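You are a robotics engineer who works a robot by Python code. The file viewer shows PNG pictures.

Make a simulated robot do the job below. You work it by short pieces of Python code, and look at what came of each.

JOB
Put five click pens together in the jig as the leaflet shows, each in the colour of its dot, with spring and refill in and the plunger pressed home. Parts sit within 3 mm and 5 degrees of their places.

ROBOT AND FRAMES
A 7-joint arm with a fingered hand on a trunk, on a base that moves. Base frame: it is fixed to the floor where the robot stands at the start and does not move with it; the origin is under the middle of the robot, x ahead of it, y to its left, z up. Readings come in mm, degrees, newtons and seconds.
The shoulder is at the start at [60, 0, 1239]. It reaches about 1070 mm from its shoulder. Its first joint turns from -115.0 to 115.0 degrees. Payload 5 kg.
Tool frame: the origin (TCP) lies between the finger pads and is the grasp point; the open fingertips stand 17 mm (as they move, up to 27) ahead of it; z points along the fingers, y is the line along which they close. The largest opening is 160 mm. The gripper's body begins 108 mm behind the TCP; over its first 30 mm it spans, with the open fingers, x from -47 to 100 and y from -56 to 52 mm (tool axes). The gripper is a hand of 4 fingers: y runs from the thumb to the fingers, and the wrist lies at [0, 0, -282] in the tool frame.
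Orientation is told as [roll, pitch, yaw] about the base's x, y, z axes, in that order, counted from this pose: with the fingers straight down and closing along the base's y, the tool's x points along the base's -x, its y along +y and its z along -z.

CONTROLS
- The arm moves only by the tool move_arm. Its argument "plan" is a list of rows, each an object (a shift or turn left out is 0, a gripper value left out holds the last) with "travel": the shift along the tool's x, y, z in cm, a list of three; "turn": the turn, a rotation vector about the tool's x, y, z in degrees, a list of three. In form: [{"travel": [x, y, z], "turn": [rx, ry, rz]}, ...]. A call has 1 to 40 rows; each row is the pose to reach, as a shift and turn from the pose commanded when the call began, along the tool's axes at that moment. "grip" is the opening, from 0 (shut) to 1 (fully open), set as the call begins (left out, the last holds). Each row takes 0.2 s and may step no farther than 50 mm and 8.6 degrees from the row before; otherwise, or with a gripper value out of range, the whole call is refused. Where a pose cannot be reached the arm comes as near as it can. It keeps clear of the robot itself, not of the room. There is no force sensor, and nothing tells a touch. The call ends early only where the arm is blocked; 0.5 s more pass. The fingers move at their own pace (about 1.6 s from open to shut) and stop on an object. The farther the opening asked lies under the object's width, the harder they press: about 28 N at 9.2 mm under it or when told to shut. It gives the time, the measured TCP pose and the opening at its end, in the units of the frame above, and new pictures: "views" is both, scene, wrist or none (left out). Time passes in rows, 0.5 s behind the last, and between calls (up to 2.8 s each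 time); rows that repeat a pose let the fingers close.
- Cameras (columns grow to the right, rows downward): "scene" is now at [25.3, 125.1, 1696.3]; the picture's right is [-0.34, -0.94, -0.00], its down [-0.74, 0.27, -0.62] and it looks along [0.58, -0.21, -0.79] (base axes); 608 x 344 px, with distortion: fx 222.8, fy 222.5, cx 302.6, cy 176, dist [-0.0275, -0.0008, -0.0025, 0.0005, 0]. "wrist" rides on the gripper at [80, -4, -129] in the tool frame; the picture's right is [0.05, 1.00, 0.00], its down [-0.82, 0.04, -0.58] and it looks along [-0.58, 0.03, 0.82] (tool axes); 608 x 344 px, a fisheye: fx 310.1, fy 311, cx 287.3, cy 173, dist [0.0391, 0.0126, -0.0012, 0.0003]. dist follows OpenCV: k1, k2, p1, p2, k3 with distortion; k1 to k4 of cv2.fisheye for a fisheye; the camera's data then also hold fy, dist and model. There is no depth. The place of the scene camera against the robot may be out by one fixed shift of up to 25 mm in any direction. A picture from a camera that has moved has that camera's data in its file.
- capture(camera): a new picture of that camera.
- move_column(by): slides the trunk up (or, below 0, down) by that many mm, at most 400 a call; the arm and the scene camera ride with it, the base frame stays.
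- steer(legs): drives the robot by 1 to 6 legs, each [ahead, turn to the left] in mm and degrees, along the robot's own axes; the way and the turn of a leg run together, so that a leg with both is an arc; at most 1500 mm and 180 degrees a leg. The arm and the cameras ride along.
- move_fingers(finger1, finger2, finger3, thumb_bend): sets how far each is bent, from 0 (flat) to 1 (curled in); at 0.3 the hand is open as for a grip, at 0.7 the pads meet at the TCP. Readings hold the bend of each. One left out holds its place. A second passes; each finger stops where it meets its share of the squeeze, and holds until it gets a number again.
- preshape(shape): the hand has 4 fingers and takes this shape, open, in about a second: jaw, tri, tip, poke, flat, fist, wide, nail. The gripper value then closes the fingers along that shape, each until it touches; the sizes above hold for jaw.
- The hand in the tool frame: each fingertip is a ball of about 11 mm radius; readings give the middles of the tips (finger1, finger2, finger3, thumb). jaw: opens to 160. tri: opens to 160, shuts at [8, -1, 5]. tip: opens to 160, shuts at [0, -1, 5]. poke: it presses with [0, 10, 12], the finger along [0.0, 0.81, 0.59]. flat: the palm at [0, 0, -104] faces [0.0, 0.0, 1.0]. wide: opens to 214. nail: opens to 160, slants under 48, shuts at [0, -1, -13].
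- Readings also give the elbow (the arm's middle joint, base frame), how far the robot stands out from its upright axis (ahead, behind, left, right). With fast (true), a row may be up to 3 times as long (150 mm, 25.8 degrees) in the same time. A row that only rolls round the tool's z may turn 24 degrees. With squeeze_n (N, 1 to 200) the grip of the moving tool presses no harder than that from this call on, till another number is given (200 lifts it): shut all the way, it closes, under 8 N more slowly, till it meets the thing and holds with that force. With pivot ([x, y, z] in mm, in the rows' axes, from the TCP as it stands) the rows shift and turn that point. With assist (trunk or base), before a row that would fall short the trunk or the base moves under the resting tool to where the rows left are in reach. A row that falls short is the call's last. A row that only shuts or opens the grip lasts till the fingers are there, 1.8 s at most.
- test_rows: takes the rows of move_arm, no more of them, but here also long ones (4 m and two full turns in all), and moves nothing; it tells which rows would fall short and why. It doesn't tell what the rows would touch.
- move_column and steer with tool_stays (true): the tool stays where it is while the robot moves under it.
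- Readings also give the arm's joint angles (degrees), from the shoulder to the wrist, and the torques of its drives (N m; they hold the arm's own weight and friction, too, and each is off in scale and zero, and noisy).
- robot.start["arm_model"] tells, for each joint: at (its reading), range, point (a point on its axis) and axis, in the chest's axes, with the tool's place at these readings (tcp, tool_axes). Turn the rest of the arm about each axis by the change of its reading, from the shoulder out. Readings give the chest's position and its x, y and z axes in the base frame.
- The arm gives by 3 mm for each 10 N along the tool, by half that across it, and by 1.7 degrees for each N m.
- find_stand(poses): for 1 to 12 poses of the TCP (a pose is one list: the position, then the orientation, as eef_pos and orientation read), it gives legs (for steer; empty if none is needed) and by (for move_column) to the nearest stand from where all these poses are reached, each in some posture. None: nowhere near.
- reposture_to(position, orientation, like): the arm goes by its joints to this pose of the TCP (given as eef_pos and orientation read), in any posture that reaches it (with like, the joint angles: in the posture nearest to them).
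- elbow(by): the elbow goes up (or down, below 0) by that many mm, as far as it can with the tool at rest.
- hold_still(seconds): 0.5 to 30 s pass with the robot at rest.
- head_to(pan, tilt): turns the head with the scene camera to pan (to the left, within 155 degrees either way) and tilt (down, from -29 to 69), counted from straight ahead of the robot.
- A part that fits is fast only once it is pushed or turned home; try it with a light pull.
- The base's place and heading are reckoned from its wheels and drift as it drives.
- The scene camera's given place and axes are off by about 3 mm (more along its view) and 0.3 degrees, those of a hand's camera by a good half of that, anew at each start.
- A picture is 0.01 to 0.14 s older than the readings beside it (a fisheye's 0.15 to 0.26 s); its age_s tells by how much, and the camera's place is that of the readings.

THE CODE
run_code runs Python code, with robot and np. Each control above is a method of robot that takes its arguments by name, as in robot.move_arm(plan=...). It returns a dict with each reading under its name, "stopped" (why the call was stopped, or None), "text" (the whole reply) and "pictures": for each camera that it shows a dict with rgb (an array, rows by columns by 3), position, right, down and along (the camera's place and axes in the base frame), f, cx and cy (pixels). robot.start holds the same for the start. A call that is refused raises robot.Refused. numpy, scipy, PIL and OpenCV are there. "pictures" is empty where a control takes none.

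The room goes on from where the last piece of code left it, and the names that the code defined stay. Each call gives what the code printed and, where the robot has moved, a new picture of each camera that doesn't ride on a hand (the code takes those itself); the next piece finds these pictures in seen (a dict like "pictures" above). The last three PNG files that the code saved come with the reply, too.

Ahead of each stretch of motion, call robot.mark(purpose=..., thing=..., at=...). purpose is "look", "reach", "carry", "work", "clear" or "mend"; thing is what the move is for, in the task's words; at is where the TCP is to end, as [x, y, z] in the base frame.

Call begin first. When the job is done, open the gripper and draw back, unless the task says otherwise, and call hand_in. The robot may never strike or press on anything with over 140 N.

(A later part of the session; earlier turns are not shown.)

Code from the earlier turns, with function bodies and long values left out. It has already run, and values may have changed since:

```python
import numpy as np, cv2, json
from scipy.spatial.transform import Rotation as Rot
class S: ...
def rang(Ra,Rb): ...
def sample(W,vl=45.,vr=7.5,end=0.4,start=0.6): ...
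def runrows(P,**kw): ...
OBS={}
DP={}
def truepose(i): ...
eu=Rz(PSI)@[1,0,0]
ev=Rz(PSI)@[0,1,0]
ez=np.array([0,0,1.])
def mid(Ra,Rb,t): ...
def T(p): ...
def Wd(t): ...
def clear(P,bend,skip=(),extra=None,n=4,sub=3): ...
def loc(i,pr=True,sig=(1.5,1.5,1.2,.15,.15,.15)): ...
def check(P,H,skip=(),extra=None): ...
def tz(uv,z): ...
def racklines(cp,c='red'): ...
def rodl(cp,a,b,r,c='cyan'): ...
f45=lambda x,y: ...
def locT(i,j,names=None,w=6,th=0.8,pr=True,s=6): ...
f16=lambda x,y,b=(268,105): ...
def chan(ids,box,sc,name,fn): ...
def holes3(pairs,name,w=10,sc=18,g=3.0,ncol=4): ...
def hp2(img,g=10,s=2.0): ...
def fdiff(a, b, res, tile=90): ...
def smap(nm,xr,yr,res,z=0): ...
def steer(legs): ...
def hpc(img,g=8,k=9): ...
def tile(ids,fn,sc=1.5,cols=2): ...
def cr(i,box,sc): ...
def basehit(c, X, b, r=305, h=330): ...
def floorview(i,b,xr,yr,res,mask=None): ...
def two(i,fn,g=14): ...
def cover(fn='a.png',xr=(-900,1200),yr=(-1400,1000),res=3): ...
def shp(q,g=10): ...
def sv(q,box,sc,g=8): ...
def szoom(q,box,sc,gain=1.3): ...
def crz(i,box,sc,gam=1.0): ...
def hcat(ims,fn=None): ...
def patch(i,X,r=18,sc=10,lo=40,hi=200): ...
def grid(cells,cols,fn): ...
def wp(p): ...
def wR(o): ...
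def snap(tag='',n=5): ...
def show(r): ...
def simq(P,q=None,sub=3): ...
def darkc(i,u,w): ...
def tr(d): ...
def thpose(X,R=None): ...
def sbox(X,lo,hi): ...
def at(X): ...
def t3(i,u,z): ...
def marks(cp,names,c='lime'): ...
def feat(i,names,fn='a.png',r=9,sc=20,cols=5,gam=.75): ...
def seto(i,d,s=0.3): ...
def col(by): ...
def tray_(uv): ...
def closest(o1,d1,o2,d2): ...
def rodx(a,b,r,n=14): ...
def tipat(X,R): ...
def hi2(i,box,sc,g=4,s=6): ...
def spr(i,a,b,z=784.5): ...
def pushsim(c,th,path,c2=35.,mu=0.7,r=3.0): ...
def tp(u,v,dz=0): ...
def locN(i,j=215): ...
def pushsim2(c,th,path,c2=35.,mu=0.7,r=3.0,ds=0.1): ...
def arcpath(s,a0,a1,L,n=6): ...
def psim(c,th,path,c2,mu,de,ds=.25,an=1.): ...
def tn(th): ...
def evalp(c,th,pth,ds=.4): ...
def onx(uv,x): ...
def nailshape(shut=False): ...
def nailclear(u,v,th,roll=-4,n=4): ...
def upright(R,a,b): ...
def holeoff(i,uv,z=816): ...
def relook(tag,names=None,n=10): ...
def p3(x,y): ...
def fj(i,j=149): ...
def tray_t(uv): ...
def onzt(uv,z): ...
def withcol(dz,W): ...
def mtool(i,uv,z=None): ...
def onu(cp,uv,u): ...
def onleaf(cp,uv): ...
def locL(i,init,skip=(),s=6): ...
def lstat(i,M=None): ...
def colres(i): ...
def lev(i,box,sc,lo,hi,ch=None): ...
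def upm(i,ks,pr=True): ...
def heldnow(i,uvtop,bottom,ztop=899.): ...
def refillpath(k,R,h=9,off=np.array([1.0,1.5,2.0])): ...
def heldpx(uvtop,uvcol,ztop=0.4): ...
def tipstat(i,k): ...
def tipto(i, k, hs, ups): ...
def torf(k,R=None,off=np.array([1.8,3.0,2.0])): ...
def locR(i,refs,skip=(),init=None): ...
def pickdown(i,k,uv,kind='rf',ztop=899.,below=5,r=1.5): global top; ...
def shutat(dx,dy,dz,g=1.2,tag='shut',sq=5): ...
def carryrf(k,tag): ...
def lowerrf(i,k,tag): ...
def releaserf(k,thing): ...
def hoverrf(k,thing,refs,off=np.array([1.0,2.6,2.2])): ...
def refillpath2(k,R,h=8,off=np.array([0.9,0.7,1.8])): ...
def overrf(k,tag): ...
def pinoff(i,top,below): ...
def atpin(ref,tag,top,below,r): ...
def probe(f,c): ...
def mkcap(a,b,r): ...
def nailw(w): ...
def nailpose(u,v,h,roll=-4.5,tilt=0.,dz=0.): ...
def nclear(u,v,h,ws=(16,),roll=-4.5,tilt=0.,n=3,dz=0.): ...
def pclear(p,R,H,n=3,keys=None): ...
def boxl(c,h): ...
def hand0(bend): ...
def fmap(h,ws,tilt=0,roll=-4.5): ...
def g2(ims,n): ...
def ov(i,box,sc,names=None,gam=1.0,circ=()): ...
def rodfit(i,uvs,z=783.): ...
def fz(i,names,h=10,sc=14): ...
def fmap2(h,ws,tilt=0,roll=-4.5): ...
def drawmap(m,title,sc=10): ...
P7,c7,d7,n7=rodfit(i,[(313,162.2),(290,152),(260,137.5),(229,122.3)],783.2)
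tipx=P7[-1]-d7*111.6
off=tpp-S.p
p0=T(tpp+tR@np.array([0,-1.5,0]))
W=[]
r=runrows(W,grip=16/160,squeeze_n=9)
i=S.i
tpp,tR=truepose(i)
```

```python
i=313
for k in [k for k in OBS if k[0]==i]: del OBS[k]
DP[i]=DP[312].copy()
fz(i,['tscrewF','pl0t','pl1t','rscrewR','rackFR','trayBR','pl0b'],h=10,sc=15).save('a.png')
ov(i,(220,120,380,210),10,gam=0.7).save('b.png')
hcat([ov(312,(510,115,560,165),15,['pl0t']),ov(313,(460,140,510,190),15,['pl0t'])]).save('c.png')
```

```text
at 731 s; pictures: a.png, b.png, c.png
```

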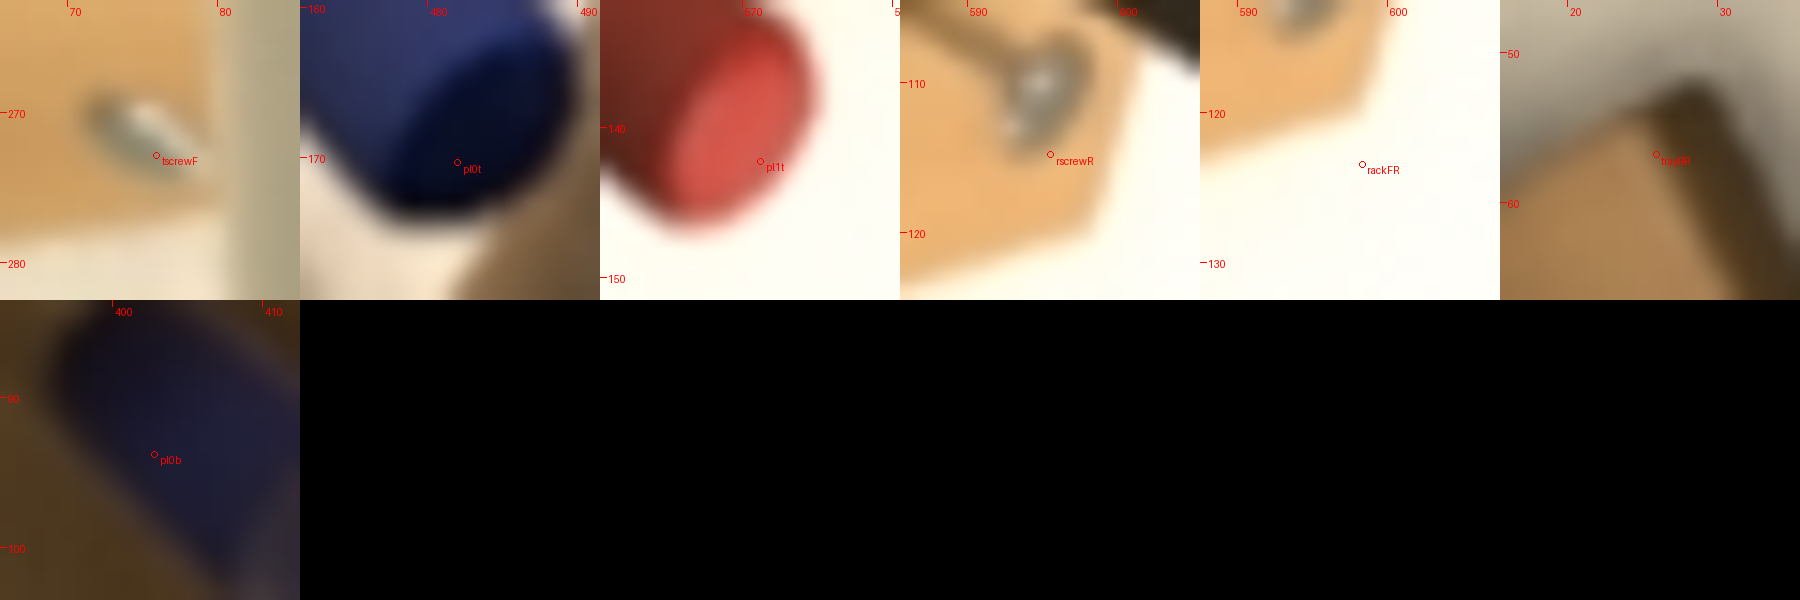

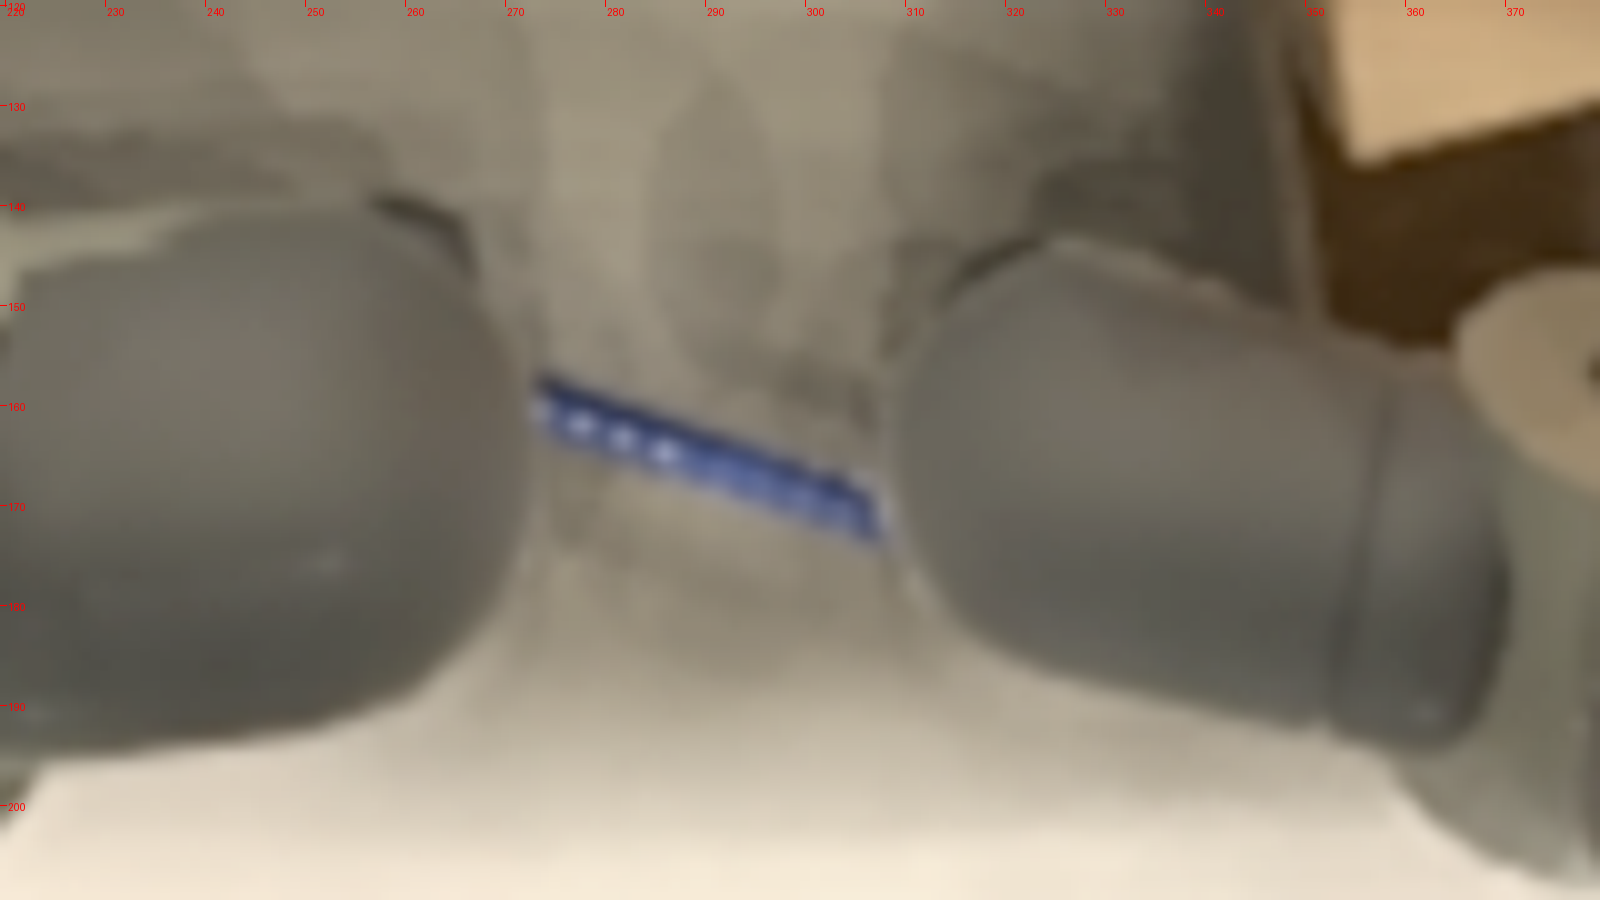

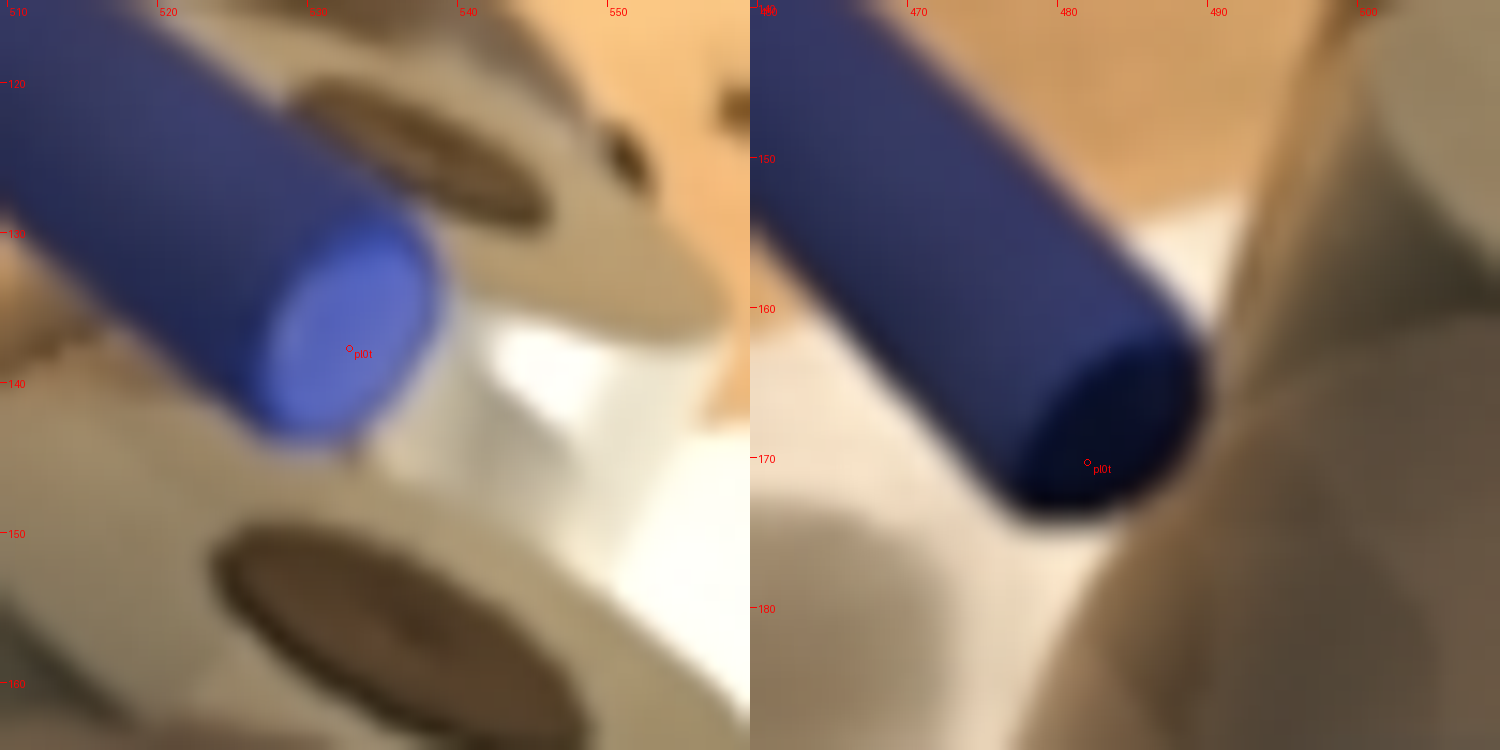

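```python
seto(i,{'tscrewF':(-0.5,-1.0),'pl0t':(1.3,-1.9),'pl1t':(-1.0,-2.0),'rscrewR':(-0.3,-4.0),'rackFR':(0,-3.4),'trayBR':(-0.7,-2.3)},0.6)
loc(i,sig=(2.5,2.5,2,.3,.3,.3))
tpp,tR=truepose(i);print(T(tpp+tR@np.array([0,-1.5,0])),np.degrees(Rot.from_matrix(tR@S.R.T).as_rotvec()).round(2))
P8,c8,d8,n8=rodfit(i,[(306,171),(290,165.5),(274,159.7)],783.1)
print([(tR.T@(Wd([*x,783.2])-tpp)).round(1) for x in P8])
print('old tip off',(tipx-c8)@n8,'top est',c8+d8*((tipx-c8)@d8+111.6),'corner',(np.array([641,-327])-c8)@n8)
print(pclear(tpp,tR,nailw(16),6))
```

```text
loc 313 [ 0.32  1.9   0.9  -0.05  0.76  0.08] sd [0.21 0.23 0.23] res {'tscrewF': [0.7, -0.4], 'pl0t': [-0.4, -0.6], 'pl1t': [1.3, -0.4], 'rscrewR': [-0.2, 1.2], 'rackFR': [-0.5, 0.6], 'trayBR': [-0.5, 0.9]}
[ 672.59 -296.1   783.27] [-0.    0.53  0.16]
[[658.2, -302.6], [664.2, -295.4], [670.1, -288.5]] heading 49.9 res [ 0.03 -0.06  0.03] len 18.4
[array([-11.8,   8.9,   1.1]), array([-8.3,  0.3,  0.3]), array([-4.6, -8. , -0.5])]
old tip off -6.284420638140579 top est [ 686.88 -268.45] corner 2.5692174446951226
[(2.9, 'peg2', 'f1tip'), (3.6, 'rack1', 'f2tip'), (5.1, 'pl1', 'f1prox'), (5.8, 'peg0', 'f2mid'), (6.9, 'rack2', 'f2tip'), (7.0, 'jig', 'f3tip')]
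at 731 s; pictures: none, as the robot has not moved
```

```python
off=tpp-S.p;S.off=off.copy()
pa,Ra=nailpose(672,-296,-17,roll=-5.3,dz=15);pb,Rb=nailpose(648,-318,-5.5,roll=-5.2,dz=18);pc,Rc=nailpose(630.5,-335.5,4,roll=-5,dz=11)
P=[(S.p+ez*7,S.R)]+sample([(pa-off,Ra),(pb-off,Rb),(pc-off,Rc)],vl=25,vr=6)
check(P,nailw(22),skip=('table',))
pl,Rl=nailpose(630.5,-335.5,4,roll=-5,dz=0);print(pclear(pl,Rl,nailw(22),6))
for v in (-320,-300,-283): print(v,pclear(nailpose(630.5,v,4,roll=-5)[0],Rl,nailw(16),5))
print([T(p+off).round().tolist() for p,R in P])
```

```text
q range [ 12.  57.  28.  91. -66.  42. 113.] [ 19.  61.  29. 102. -60.  50. 128.] max step [1.7 1.2 0.4 2.9 1.3 1.8 3.5]
7 rows; nearest: [(4.4, 'bar2', 'palm', 6), (4.6, 'peg2', 'f1tip', 0), (5.0, 'rack1', 'f2tip', 0), (5.2, 'bar3', 'palm', 6)]
every row is in reach
[(1.8, 'rack1', 'f2tip'), (3.6, 'rack2', 'f1tip'), (3.9, 'bar2', 'palm'), (4.2, 'peg3', 'f1tip'), (5.2, 'bar3', 'palm'), (9.8, 'bar4', 'palm')]
-320 [(1.8, 'rack1', 'f2tip'), (3.1, 'bar2', 'palm'), (3.6, 'rack2', 'f1tip'), (5.8, 'jig', 'f3mid'), (8.9, 'bar3', 'palm')]
-300 [(3.3, 'rack1', 'f2tip'), (3.6, 'rack2', 'f1tip'), (4.1, 'peg2', 'f1tip'), (5.4, 'jig', 'f3mid'), (6.5, 'bar2', 'palm')]
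-283 [(2.7, 'bar1', 'palm'), (3.6, 'rack2', 'f1tip'), (5.4, 'jig', 'f3mid'), (5.9, 'bar2', 'palm'), (7.9, 'rack1', 'f2tip')]
[[672.0, -298.0, 790.0], [671.0, -298.0, 797.0], [660.0, -308.0, 799.0], [650.0, -318.0, 800.0], [641.0, -326.0, 798.0], [635.0, -332.0, 795.0], [631.0, -337.0, 793.0]]
at 733 s; pictures: scene
```

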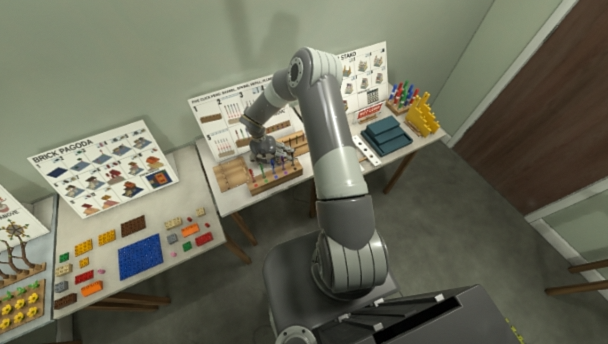

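```python
runrows(P,grip=22/160,squeeze_n=9)
S.last=robot.hold_still(seconds=0.5);show(S.last);print(S.last['fingertips'])
snap('over tip end')
i=S.i
locR(i,[310,311,312,313,309],init=DP[310],skip=('bltop','trayFR'))
tpp,tR=truepose(i);print(T(tpp+tR@np.array([0,-1.5,0])))
ov(i,(0,0,608,344),3,gam=0.8,names=['rscrewL','rscrewR','tscrewF','trayFR','jscrewR','jscrewL','pl0t','pl0b','pl1b','pl1t','pl2t','rackFL','jigBL','jigBRb','H2','H3','H4']).save('a.png')
```

```text
t 736.8 stop None T [ 629.  -338.1  789.1] w 21.8 q [19.0, 57.3, 29.5, 101.8, -66.1, 42.3, 113.1] chest 1200.6
   err [-4.   3.3 -5.9] [ 0.17 -0.27  0.42]
t 737.3 stop None T [ 629.2 -338.2  788.9] w 21.8 q [18.9, 57.3, 29.4, 101.8, -66.1, 42.3, 113.1] chest 1200.6
   err [-3.8  3.2 -6.1] [ 0.08 -0.29  0.42]
[[29.0, 122.2, -12.8], [-0.2, 20.8, -10.5], [-30.1, 125.1, -15.6], [-0.3, -24.2, -13.3]]
pic 314 over tip end
loc 314 [ 0.  0.  0. -0.  0.  0.] sd [2.5 2.5 2. ] res {}
[ 630.56 -335.96  789.26]
at 737 s; pictures: scene, a.png
```

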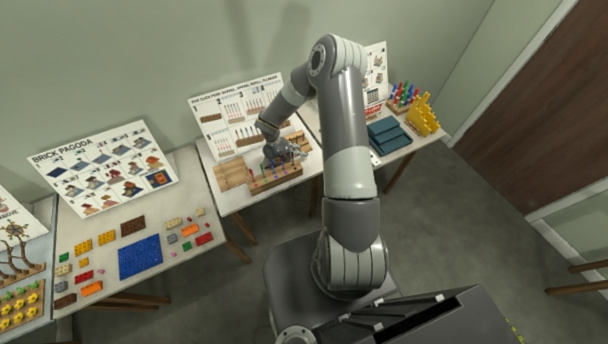

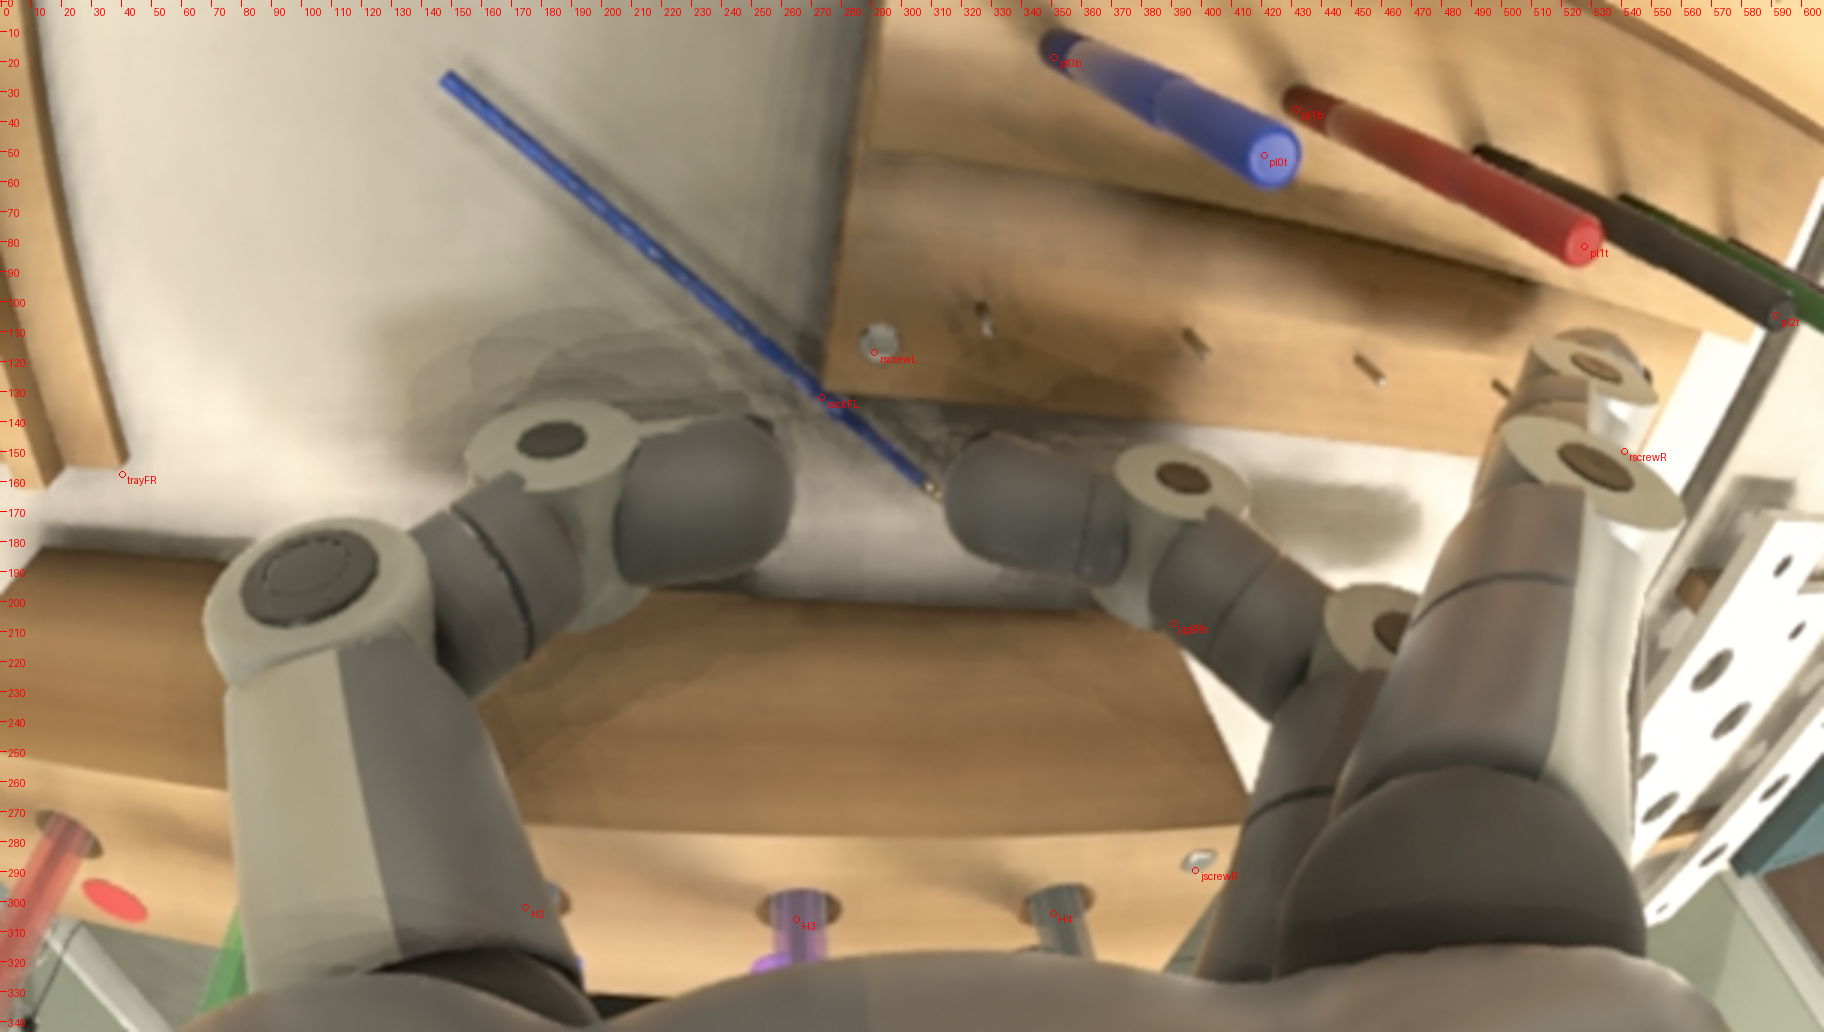

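```python
i=314
for n,uv in {'rscrewL':(292.7,114.0),'trayFR':(40.3,155.0),'jscrewR':(399.2,286.5),'pl0t':(425,52),'pl1t':(527.7,80.7),'H3':(266,302.5),'H4':(352.5,300.3),'rackFL':(274.3,129.3)}.items(): OBS[(i,n)]=(*uv,0.7)
DP[i]=DP[310].copy();loc(i,sig=(2.5,2.5,2,.3,.3,.3))
fz(i,['rscrewL','trayFR','jscrewR','pl0t','pl1t','rackFL'],h=10,sc=15).save('a.png')
tpp,tR=truepose(i);print(T(tpp+tR@np.array([0,-1.5,0])),np.degrees(Rot.from_matrix(tR@S.R.T).as_rotvec()).round(2))
P9,c9,d9,n9=rodfit(i,[(313,165.5),(284,140.3),(250,111),(200,68),(148.3,25.3)],783.4)
for nm,pt in (('thumb nail',(0,-14.5,0)),('f2 nail',(0,11.5,0))):
    for x in (-7,7): print(nm,x,((T(tpp+tR@(np.array(pt)+[x,0,0]))[:2]-c9)@n9).round(1))
print(pclear(tpp-ez*(T(tpp)[2]-781.5),tR,nailw(22),6))
ov(i,(230,110,350,190),12,gam=0.7).save('b.png')
```

```text
loc 314 [-0.87  0.55  1.35 -0.49  0.36  0.21] sd [0.2  0.2  0.25] res {'rscrewL': [-0.1, 0.6], 'trayFR': [0.5, 0.4], 'jscrewR': [-0.9, -0.4], 'pl0t': [-0.3, -1.1], 'pl1t': [0.6, 0.3], 'H3': [0.7, 0.3], 'H4': [-1.2, 0.1], 'rackFL': [0.7, 0.3]}
[ 629.79 -335.25  790.59] [-0.4   0.13  0.64]
[[618.0, -351.7], [632.3, -333.8], [647.1, -315.3], [667.0, -290.9], [685.9, -267.2]] heading 51.2 res [ 0.03 -0.03 -0.06  0.12 -0.05] len 108.4
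thumb nail -7 -15.0
thumb nail 7 -4.9
f2 nail -7 2.8
f2 nail 7 12.9
[(2.1, 'rack1', 'f2tip'), (3.0, 'bar2', 'palm'), (3.2, 'rack2', 'f1tip'), (4.8, 'bar3', 'palm'), (5.1, 'peg3', 'f1tip'), (10.1, 'bar4', 'palm')]
at 737 s; pictures: a.png, b.png
```

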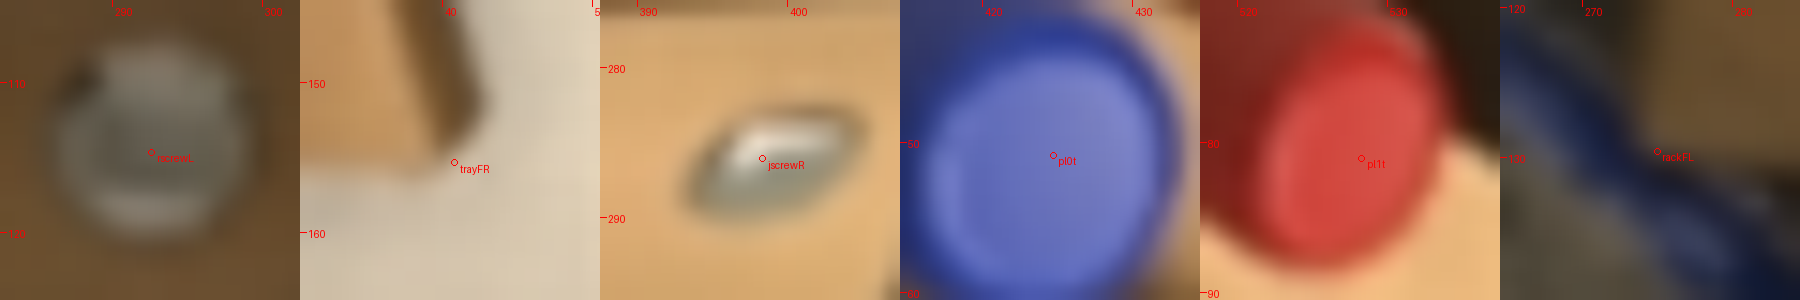

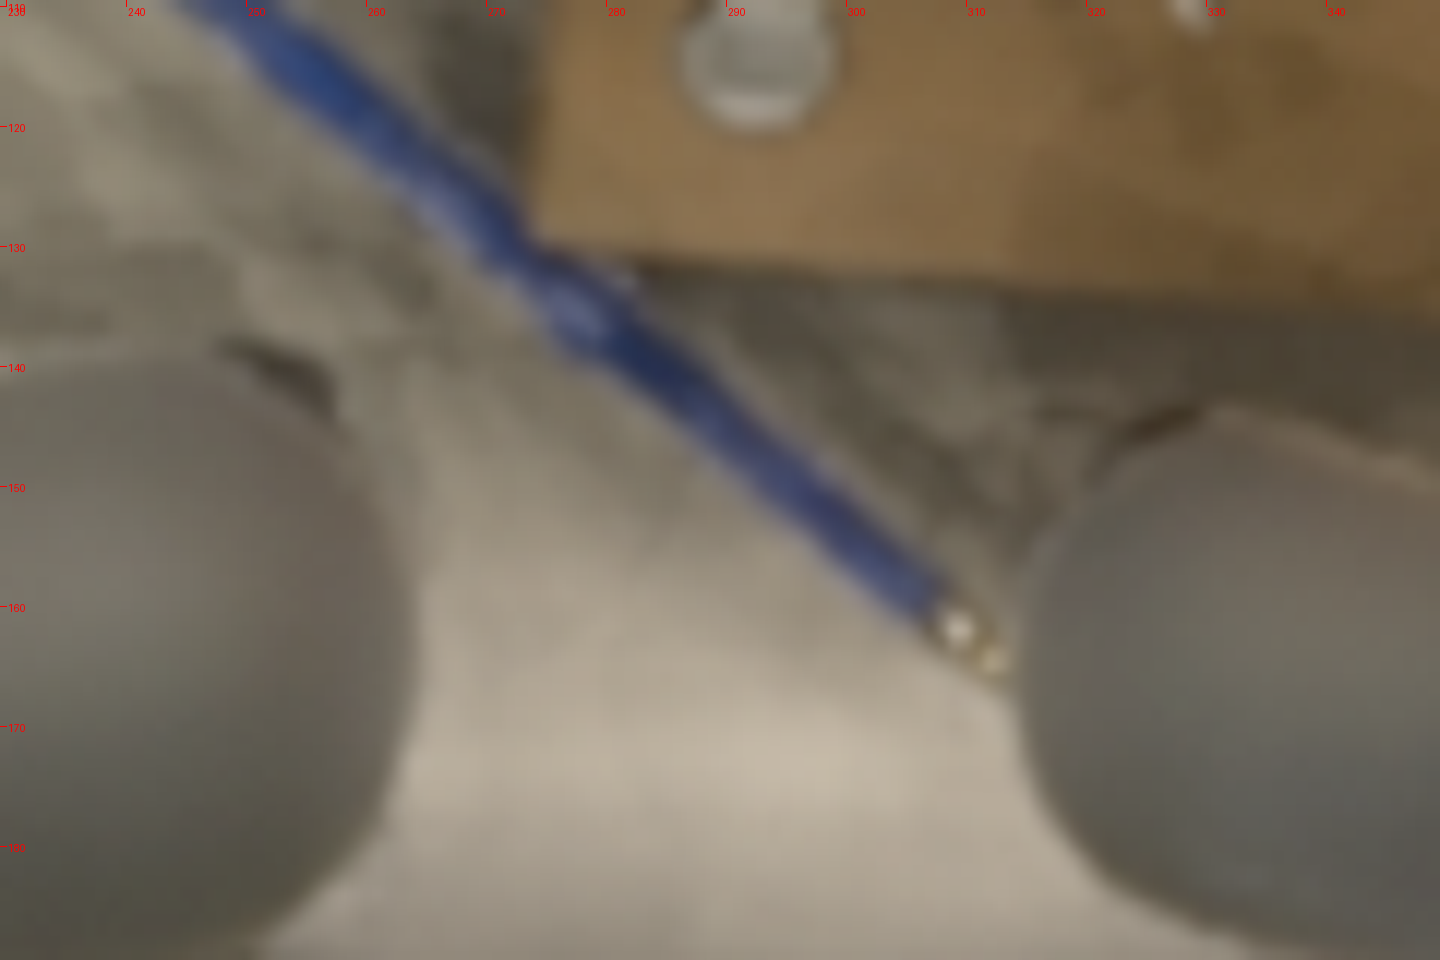

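```python
col(-10.5)
S.last=robot.hold_still(seconds=0.5);show(S.last);print(S.last['fingertips'],S.last['joint torques'])
snap('tip end landed')
i=S.i
locR(i,[314],init=DP[314])
tpp,tR=truepose(i);print(T(tpp+tR@np.array([0,-1.5,0])),np.degrees(Rot.from_matrix(tR@S.R.T).as_rotvec()).round(2))
ov(i,(210,100,370,200),10,gam=0.7).save('b.png')
```

```text
t 738.0 stop None T [ 627.5 -337.7  779.9] w 22.5 q [19.5, 57.4, 30.2, 101.8, -66.8, 42.8, 113.2] chest 1191.2
   err [-5.5  3.4 -4.6] [ 0.17 -0.27  0.42]
t 738.5 stop None T [ 627.5 -337.8  779.8] w 22.6 q [19.6, 57.5, 30.2, 101.8, -66.8, 42.8, 113.2] chest 1191.5
   err [-5.5  3.3 -4.7] [ 0.27 -0.24  0.42]
[[29.0, 122.2, -12.8], [-0.9, 20.8, -11.5], [-30.1, 125.1, -15.6], [-0.3, -24.2, -13.3]] [2.07, -24.06, 4.66, -5.95, -0.36, -0.06, 0.17]
pic 315 tip end landed
loc 315 [ 0.42  1.97  1.65 -0.53  0.37  0.46] sd [0.17 0.16 0.2 ] res {'trayFR': [-0.2, 0.4], 'pl0t': [-0.3, -0.9], 'pl1t': [0.1, 1.1], 'rackFL': [1.0, -0.1]}
[ 630.04 -334.17  781.7 ] [-0.34  0.12  0.77]
at 739 s; pictures: scene, b.png
```

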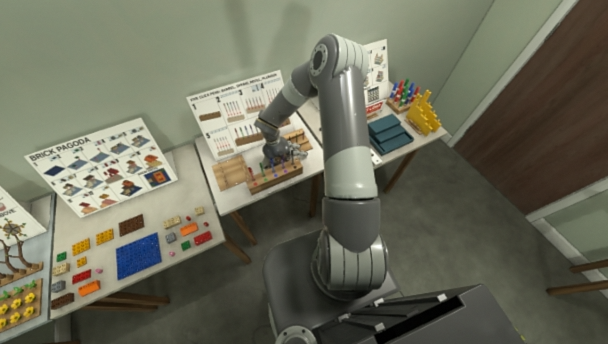

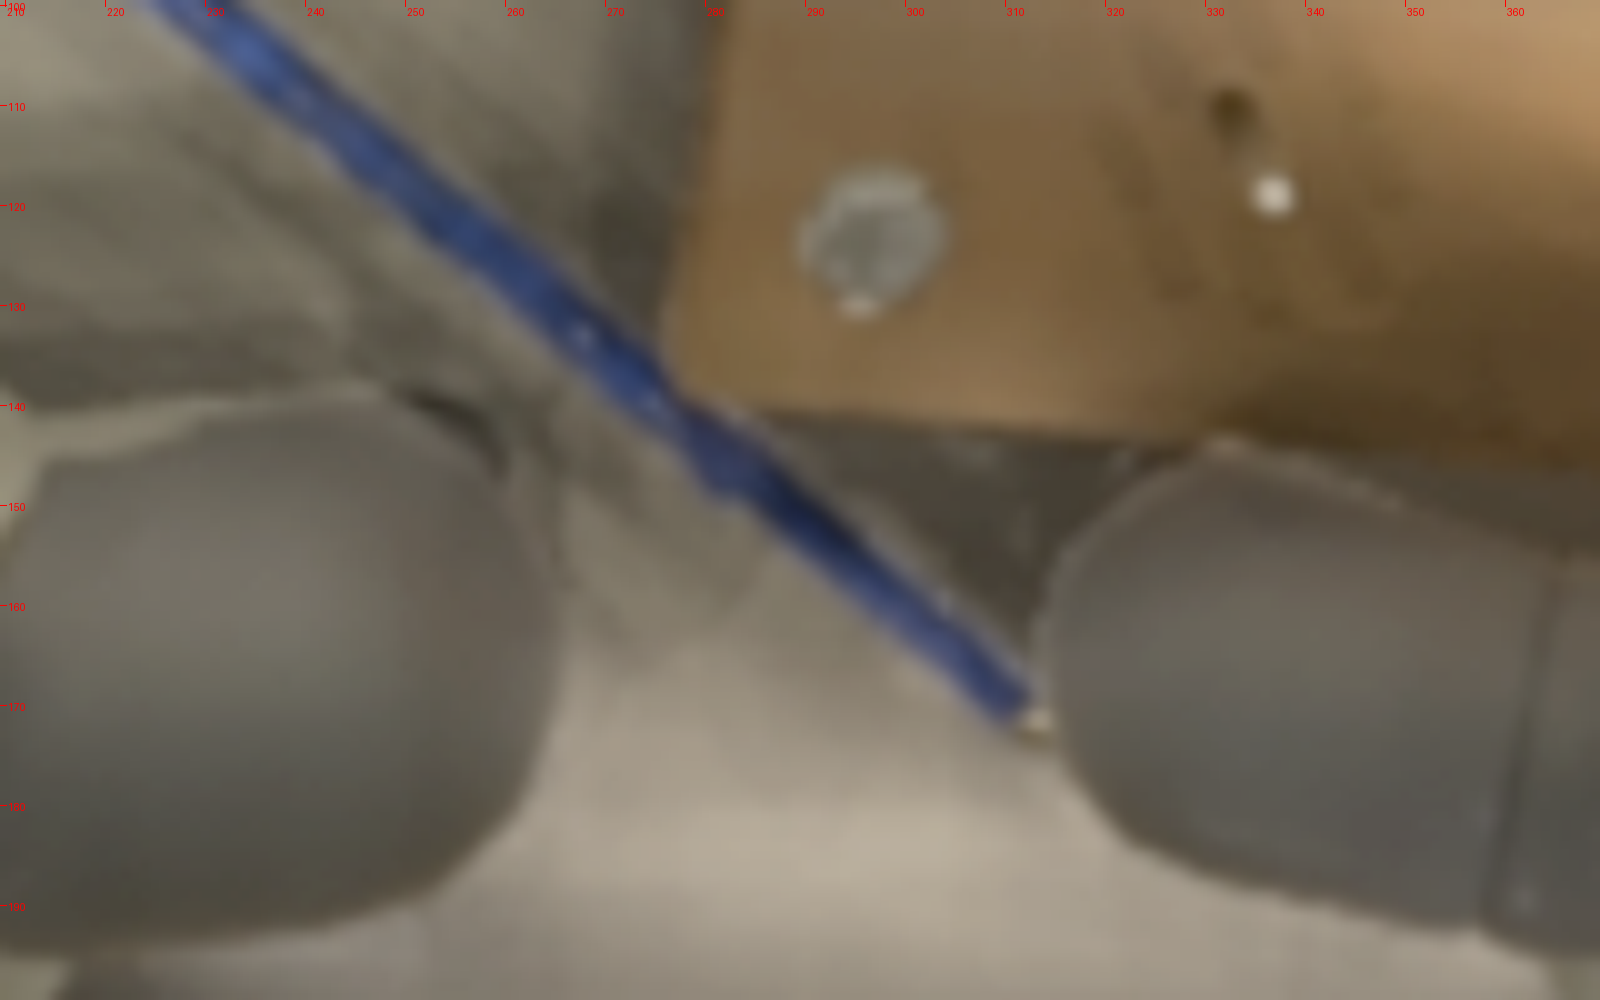

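```python
W=[(S.p+ev*s-ez*min(1.4,0.8+s*0.2)-eu*0.3,S.R) for s in (0.5,3,8,15,22,27,30)]
r=runrows(W,grip=17/160,squeeze_n=9);print(r['fingertips'],r['joint torques'])
S.last=robot.hold_still(seconds=0.5);show(S.last);print(S.last['fingertips'],S.last['joint torques'])
snap('tip swept a')
i=S.i
locR(i,[315,314,311,310],init=DP[315],skip=('bltop',))
tpp,tR=truepose(i);print(T(tpp+tR@np.array([0,-1.5,0])))
ov(i,(0,0,608,344),3,gam=0.8,names=['rscrewL','rscrewR','tscrewF','trayFR','jscrewR','jscrewL','pl0t','pl0b','pl1b','pl1t','pl2t','rackFL','jigBL','jigBRb','H2','H3','H4']).save('a.png')
```

```text
t 740.3 stop None T [ 628.9 -309.7  779.3] w 17.8 q [16.4, 57.5, 30.1, 101.7, -66.3, 43.4, 115.7] chest 1191.5
   err [-3.6  1.7 -3.8] [ 0.22 -0.05  0.32]
[[30.0, 124.6, -15.2], [0.1, 19.9, -12.0], [-30.0, 124.1, -15.0], [-0.1, -21.6, -14.6]] [-0.53, -21.95, 6.18, -4.36, 0.16, -0.34, 0.14]
t 740.8 stop None T [ 628.9 -309.9  779.7] w 17.4 q [16.4, 57.4, 30.2, 101.7, -66.3, 43.4, 115.7] chest 1191.5
   err [-3.5  1.6 -3.4] [0.1  0.02 0.22]
[[30.0, 124.6, -15.2], [0.5, 19.4, -12.2], [-30.0, 124.1, -15.0], [0.3, -22.7, -13.3]] [-1.63, -21.13, 6.1, -4.62, 0.18, -0.45, 0.12]
pic 316 tip swept a
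loc 316 [1.33 1.97 1.4  0.07 0.75 0.36] sd [0.26 0.33 0.33] res {'trayFR': [0.2, 0.2], 'jscrewL': [-0.2, 0.0], 'pl0t': [-0.0, -0.1]}
[ 630.49 -307.06  781.36]
at 741 s; pictures: scene, a.png
```

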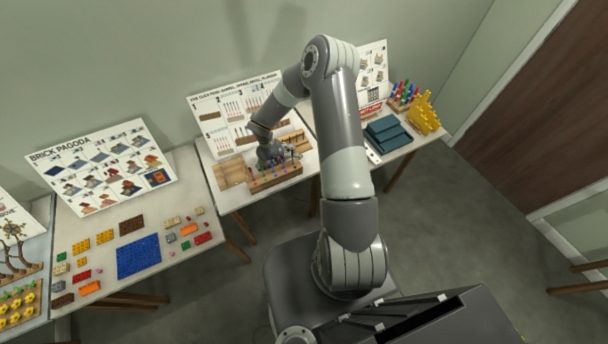

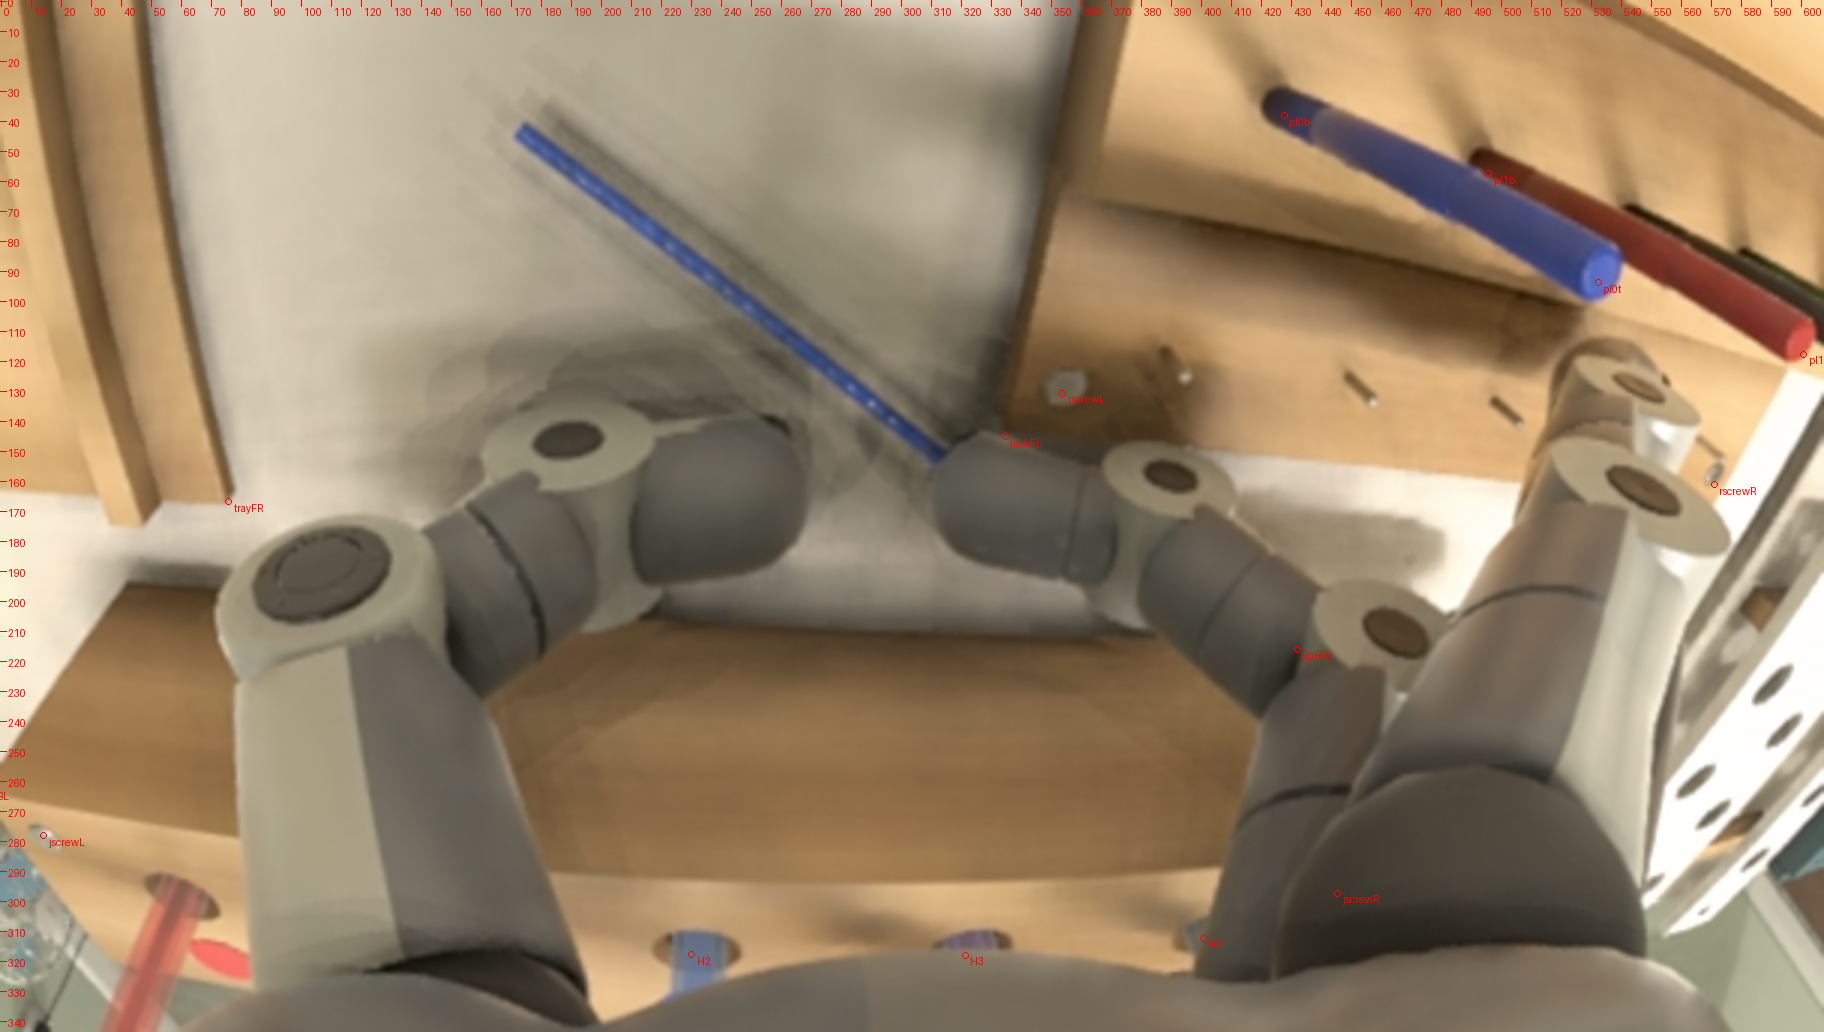

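```python
i=316
OBS[(i,'pl0t')]=(533.8,91.0,0.7);OBS[(i,'pl1t')]=(599.8,113,0.7);OBS[(i,'rscrewL')]=(355,128.8,0.7);OBS[(i,'rscrewR')]=(571,157,0.7)
loc(i,sig=(2.5,2.5,2,.3,.3,.3))
tpp,tR=truepose(i);print(T(tpp+tR@np.array([0,-1.5,0])),np.degrees(Rot.from_matrix(tR@S.R.T).as_rotvec()).round(2))
P10,c10,d10,n10=rodfit(i,[(311,151.8),(280,128),(250,103.8),(210,72.7),(172.3,42.8)],783.3)
print([(tR.T@(Wd([*x,783.5])-tpp)).round(1) for x in P10],'tip',P10[-1]-d10*111.6)
b=T(tpp+tR@np.array(S.last['fingertips'][1]));print('f2 ball',b,(b[:2]-c10)@n10,(b[:2]-P10[-1])@d10+111.6)
b=T(tpp+tR@np.array(S.last['fingertips'][3]));print('thumb ball',b)
ov(i,(240,115,380,200),12,gam=0.6).save('b.png')
```

```text
loc 316 [ 0.53  2.1   1.83 -0.28  0.67  0.22] sd [0.19 0.23 0.19] res {'trayFR': [0.3, -0.2], 'jscrewL': [0.1, 0.5], 'pl0t': [-0.5, -1.3], 'pl1t': [1.1, 0.7], 'rscrewL': [-0.7, -0.4], 'rscrewR': [-0.5, 1.4]}
[ 629.73 -306.78  781.78] [-0.12  0.62  0.4 ]
[[631.7, -318.2], [643.5, -301.3], [654.6, -286.5], [667.9, -268.3], [680.3, -252.0]] heading 53.7 res [ 0.25 -0.23 -0.09 -0.14  0.21] len 82.1
[array([ 1.1, 10.2, -0.7]), array([14.2, -5.7, -2.2]), array([ 26.4, -19.6,  -3.6]), array([ 41. , -36.6,  -5.2]), array([ 54.6, -51.8,  -6.7])] tip [ 614.2  -341.96]
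f2 ball [ 631.9  -326.44  795.74] 5.274983137500185 22.981828533655218
thumb ball [ 628.44 -284.55  793.19]
at 741 s; pictures: b.png
```

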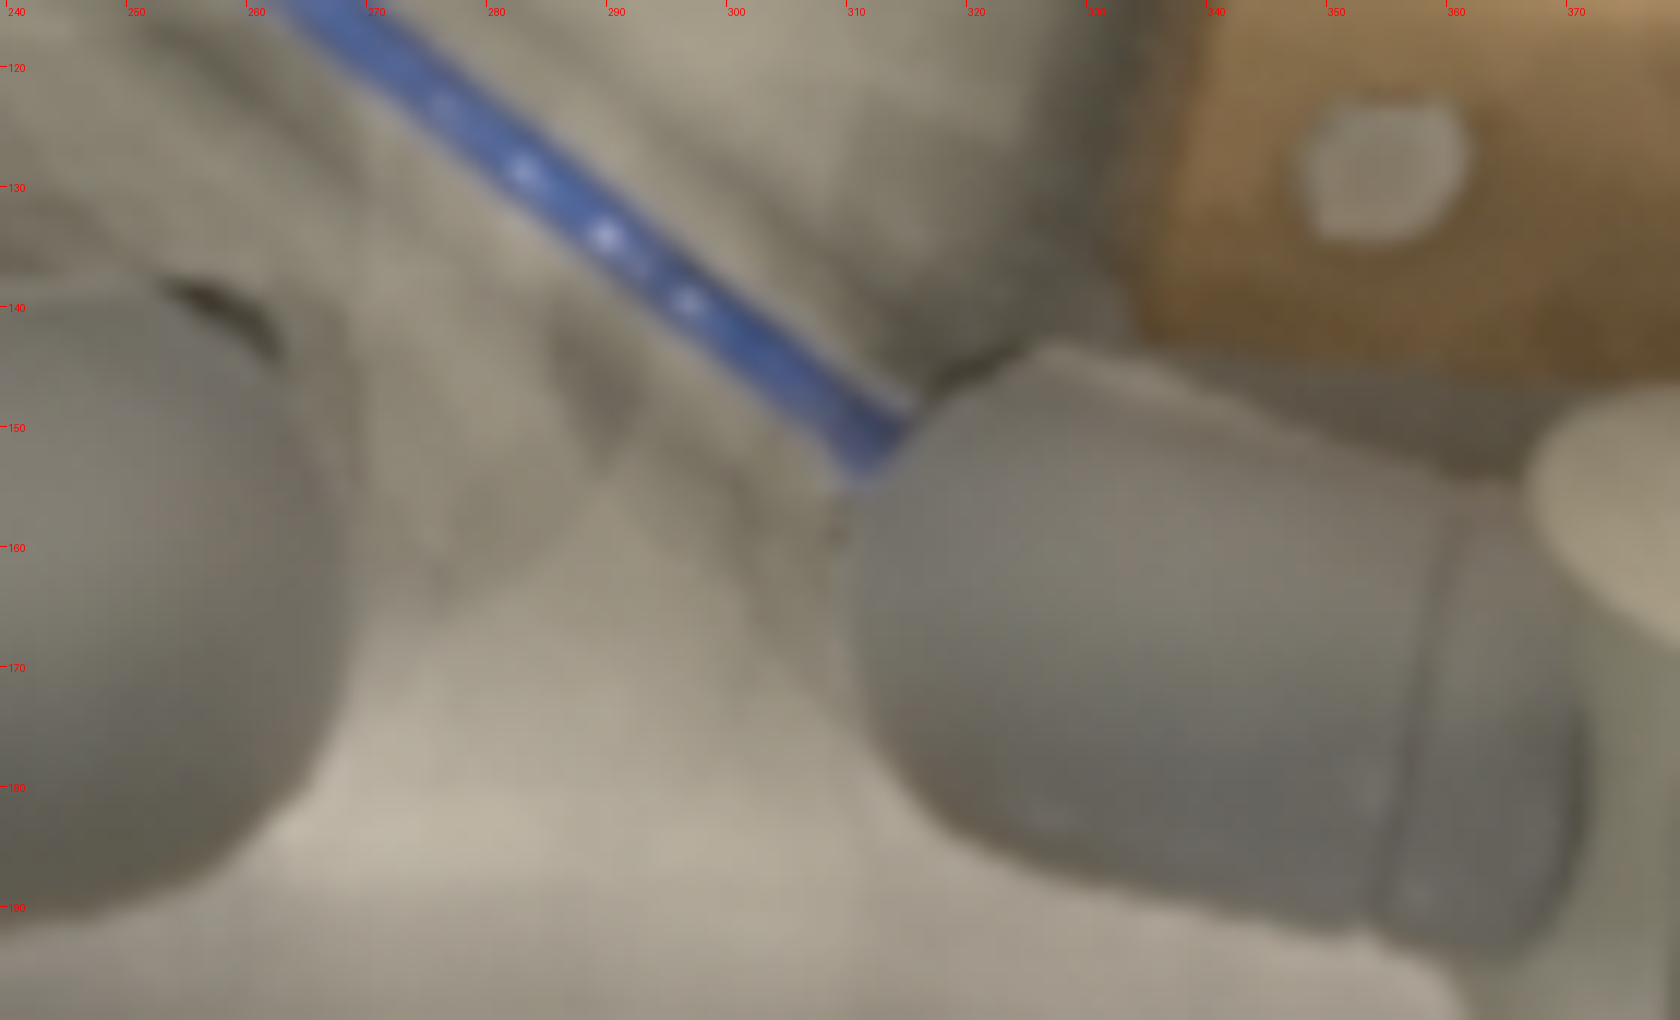

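```python
off=tpp-S.p;S.off=off.copy()
col_=np.array([630.3,-319.5])
pa,Ra=nailpose(629.5,-307.5,4,roll=-4.5,dz=9);pc,Rc=nailpose(629.5,-319.5,4,roll=-1.7,dz=11)
P=[(S.p+ez*5,S.R),(pa-off,Ra),((pa+pc)/2-off+ez*1,mid(Ra,Rc,.5)),(pc-off,Rc)]
check(P,nailw(24),skip=('table',))
pl,Rl=nailpose(629.5,-319.5,4,roll=-1.7,dz=0);print(pclear(pl,Rl,nailw(24),6))
runrows(P,grip=24/160,squeeze_n=9)
S.last=robot.hold_still(seconds=0.5);show(S.last);print(S.last['fingertips'])
snap('over collar')
i=S.i
locR(i,[314,316,315,310],init=DP[314],skip=('bltop',))
tpp,tR=truepose(i);print(T(tpp+tR@np.array([0,-1.5,0])))
ov(i,(0,0,608,344),3,gam=0.8,names=['rscrewL','rscrewR','tscrewF','trayFR','jscrewR','jscrewL','pl0t','pl0b','pl1b','pl1t','pl2t','rackFL','jigBL','jigBRb','H2','H3','H4']).save('a.png')
```

```text
q range [ 17.  57.  31. 102. -66.  44. 110.] [ 22.  57.  33. 102. -63.  44. 115.] max step [2.1 0.5 1.1 0.2 1.1 0.4 2.4]
4 rows; nearest: [(2.1, 'bar2', 'palm', 3), (3.7, 'rack1', 'f2tip', 0), (5.0, 'jig', 'f3mid', 0), (5.2, 'rack2', 'f1tip', 0)]
every row is in reach
[(1.7, 'rack1', 'f2tip'), (2.2, 'bar2', 'palm'), (2.9, 'rack2', 'f1tip'), (4.4, 'jig', 'f3mid'), (6.1, 'bar3', 'palm'), (7.9, 'peg2', 'f1tip')]
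t 742.1 stop None T [ 628.4 -320.   788.8] w 25.2 q [21.0, 57.2, 32.6, 101.8, -63.3, 43.4, 109.9] chest 1191.5
   err [-4.3  4.  -4.9] [0.07 0.12 0.42]
t 742.6 stop None T [ 628.3 -320.3  788.9] w 25.2 q [21.0, 57.2, 32.6, 101.8, -63.3, 43.4, 110.0] chest 1191.5
   err [-4.3  3.7 -4.8] [0.07 0.12 0.42]
[[30.0, 124.6, -15.2], [0.3, 22.4, -11.0], [-30.0, 124.1, -15.0], [0.0, -25.4, -14.0]]
pic 317 over collar
loc 317 [-1.08  0.93  1.21 -0.19  0.67 -0.12] sd [0.13 0.18 0.13] res {'trayFR': [0.3, 0.2], 'pl1t': [0.6, -0.5], 'H3': [-0.0, -0.0], 'H4': [-1.1, -0.0], 'jscrewL': [0.3, 0.1], 'rscrewR': [-0.6, 0.6]}
[ 628.91 -317.9   789.95]
at 743 s; pictures: scene, a.png
```

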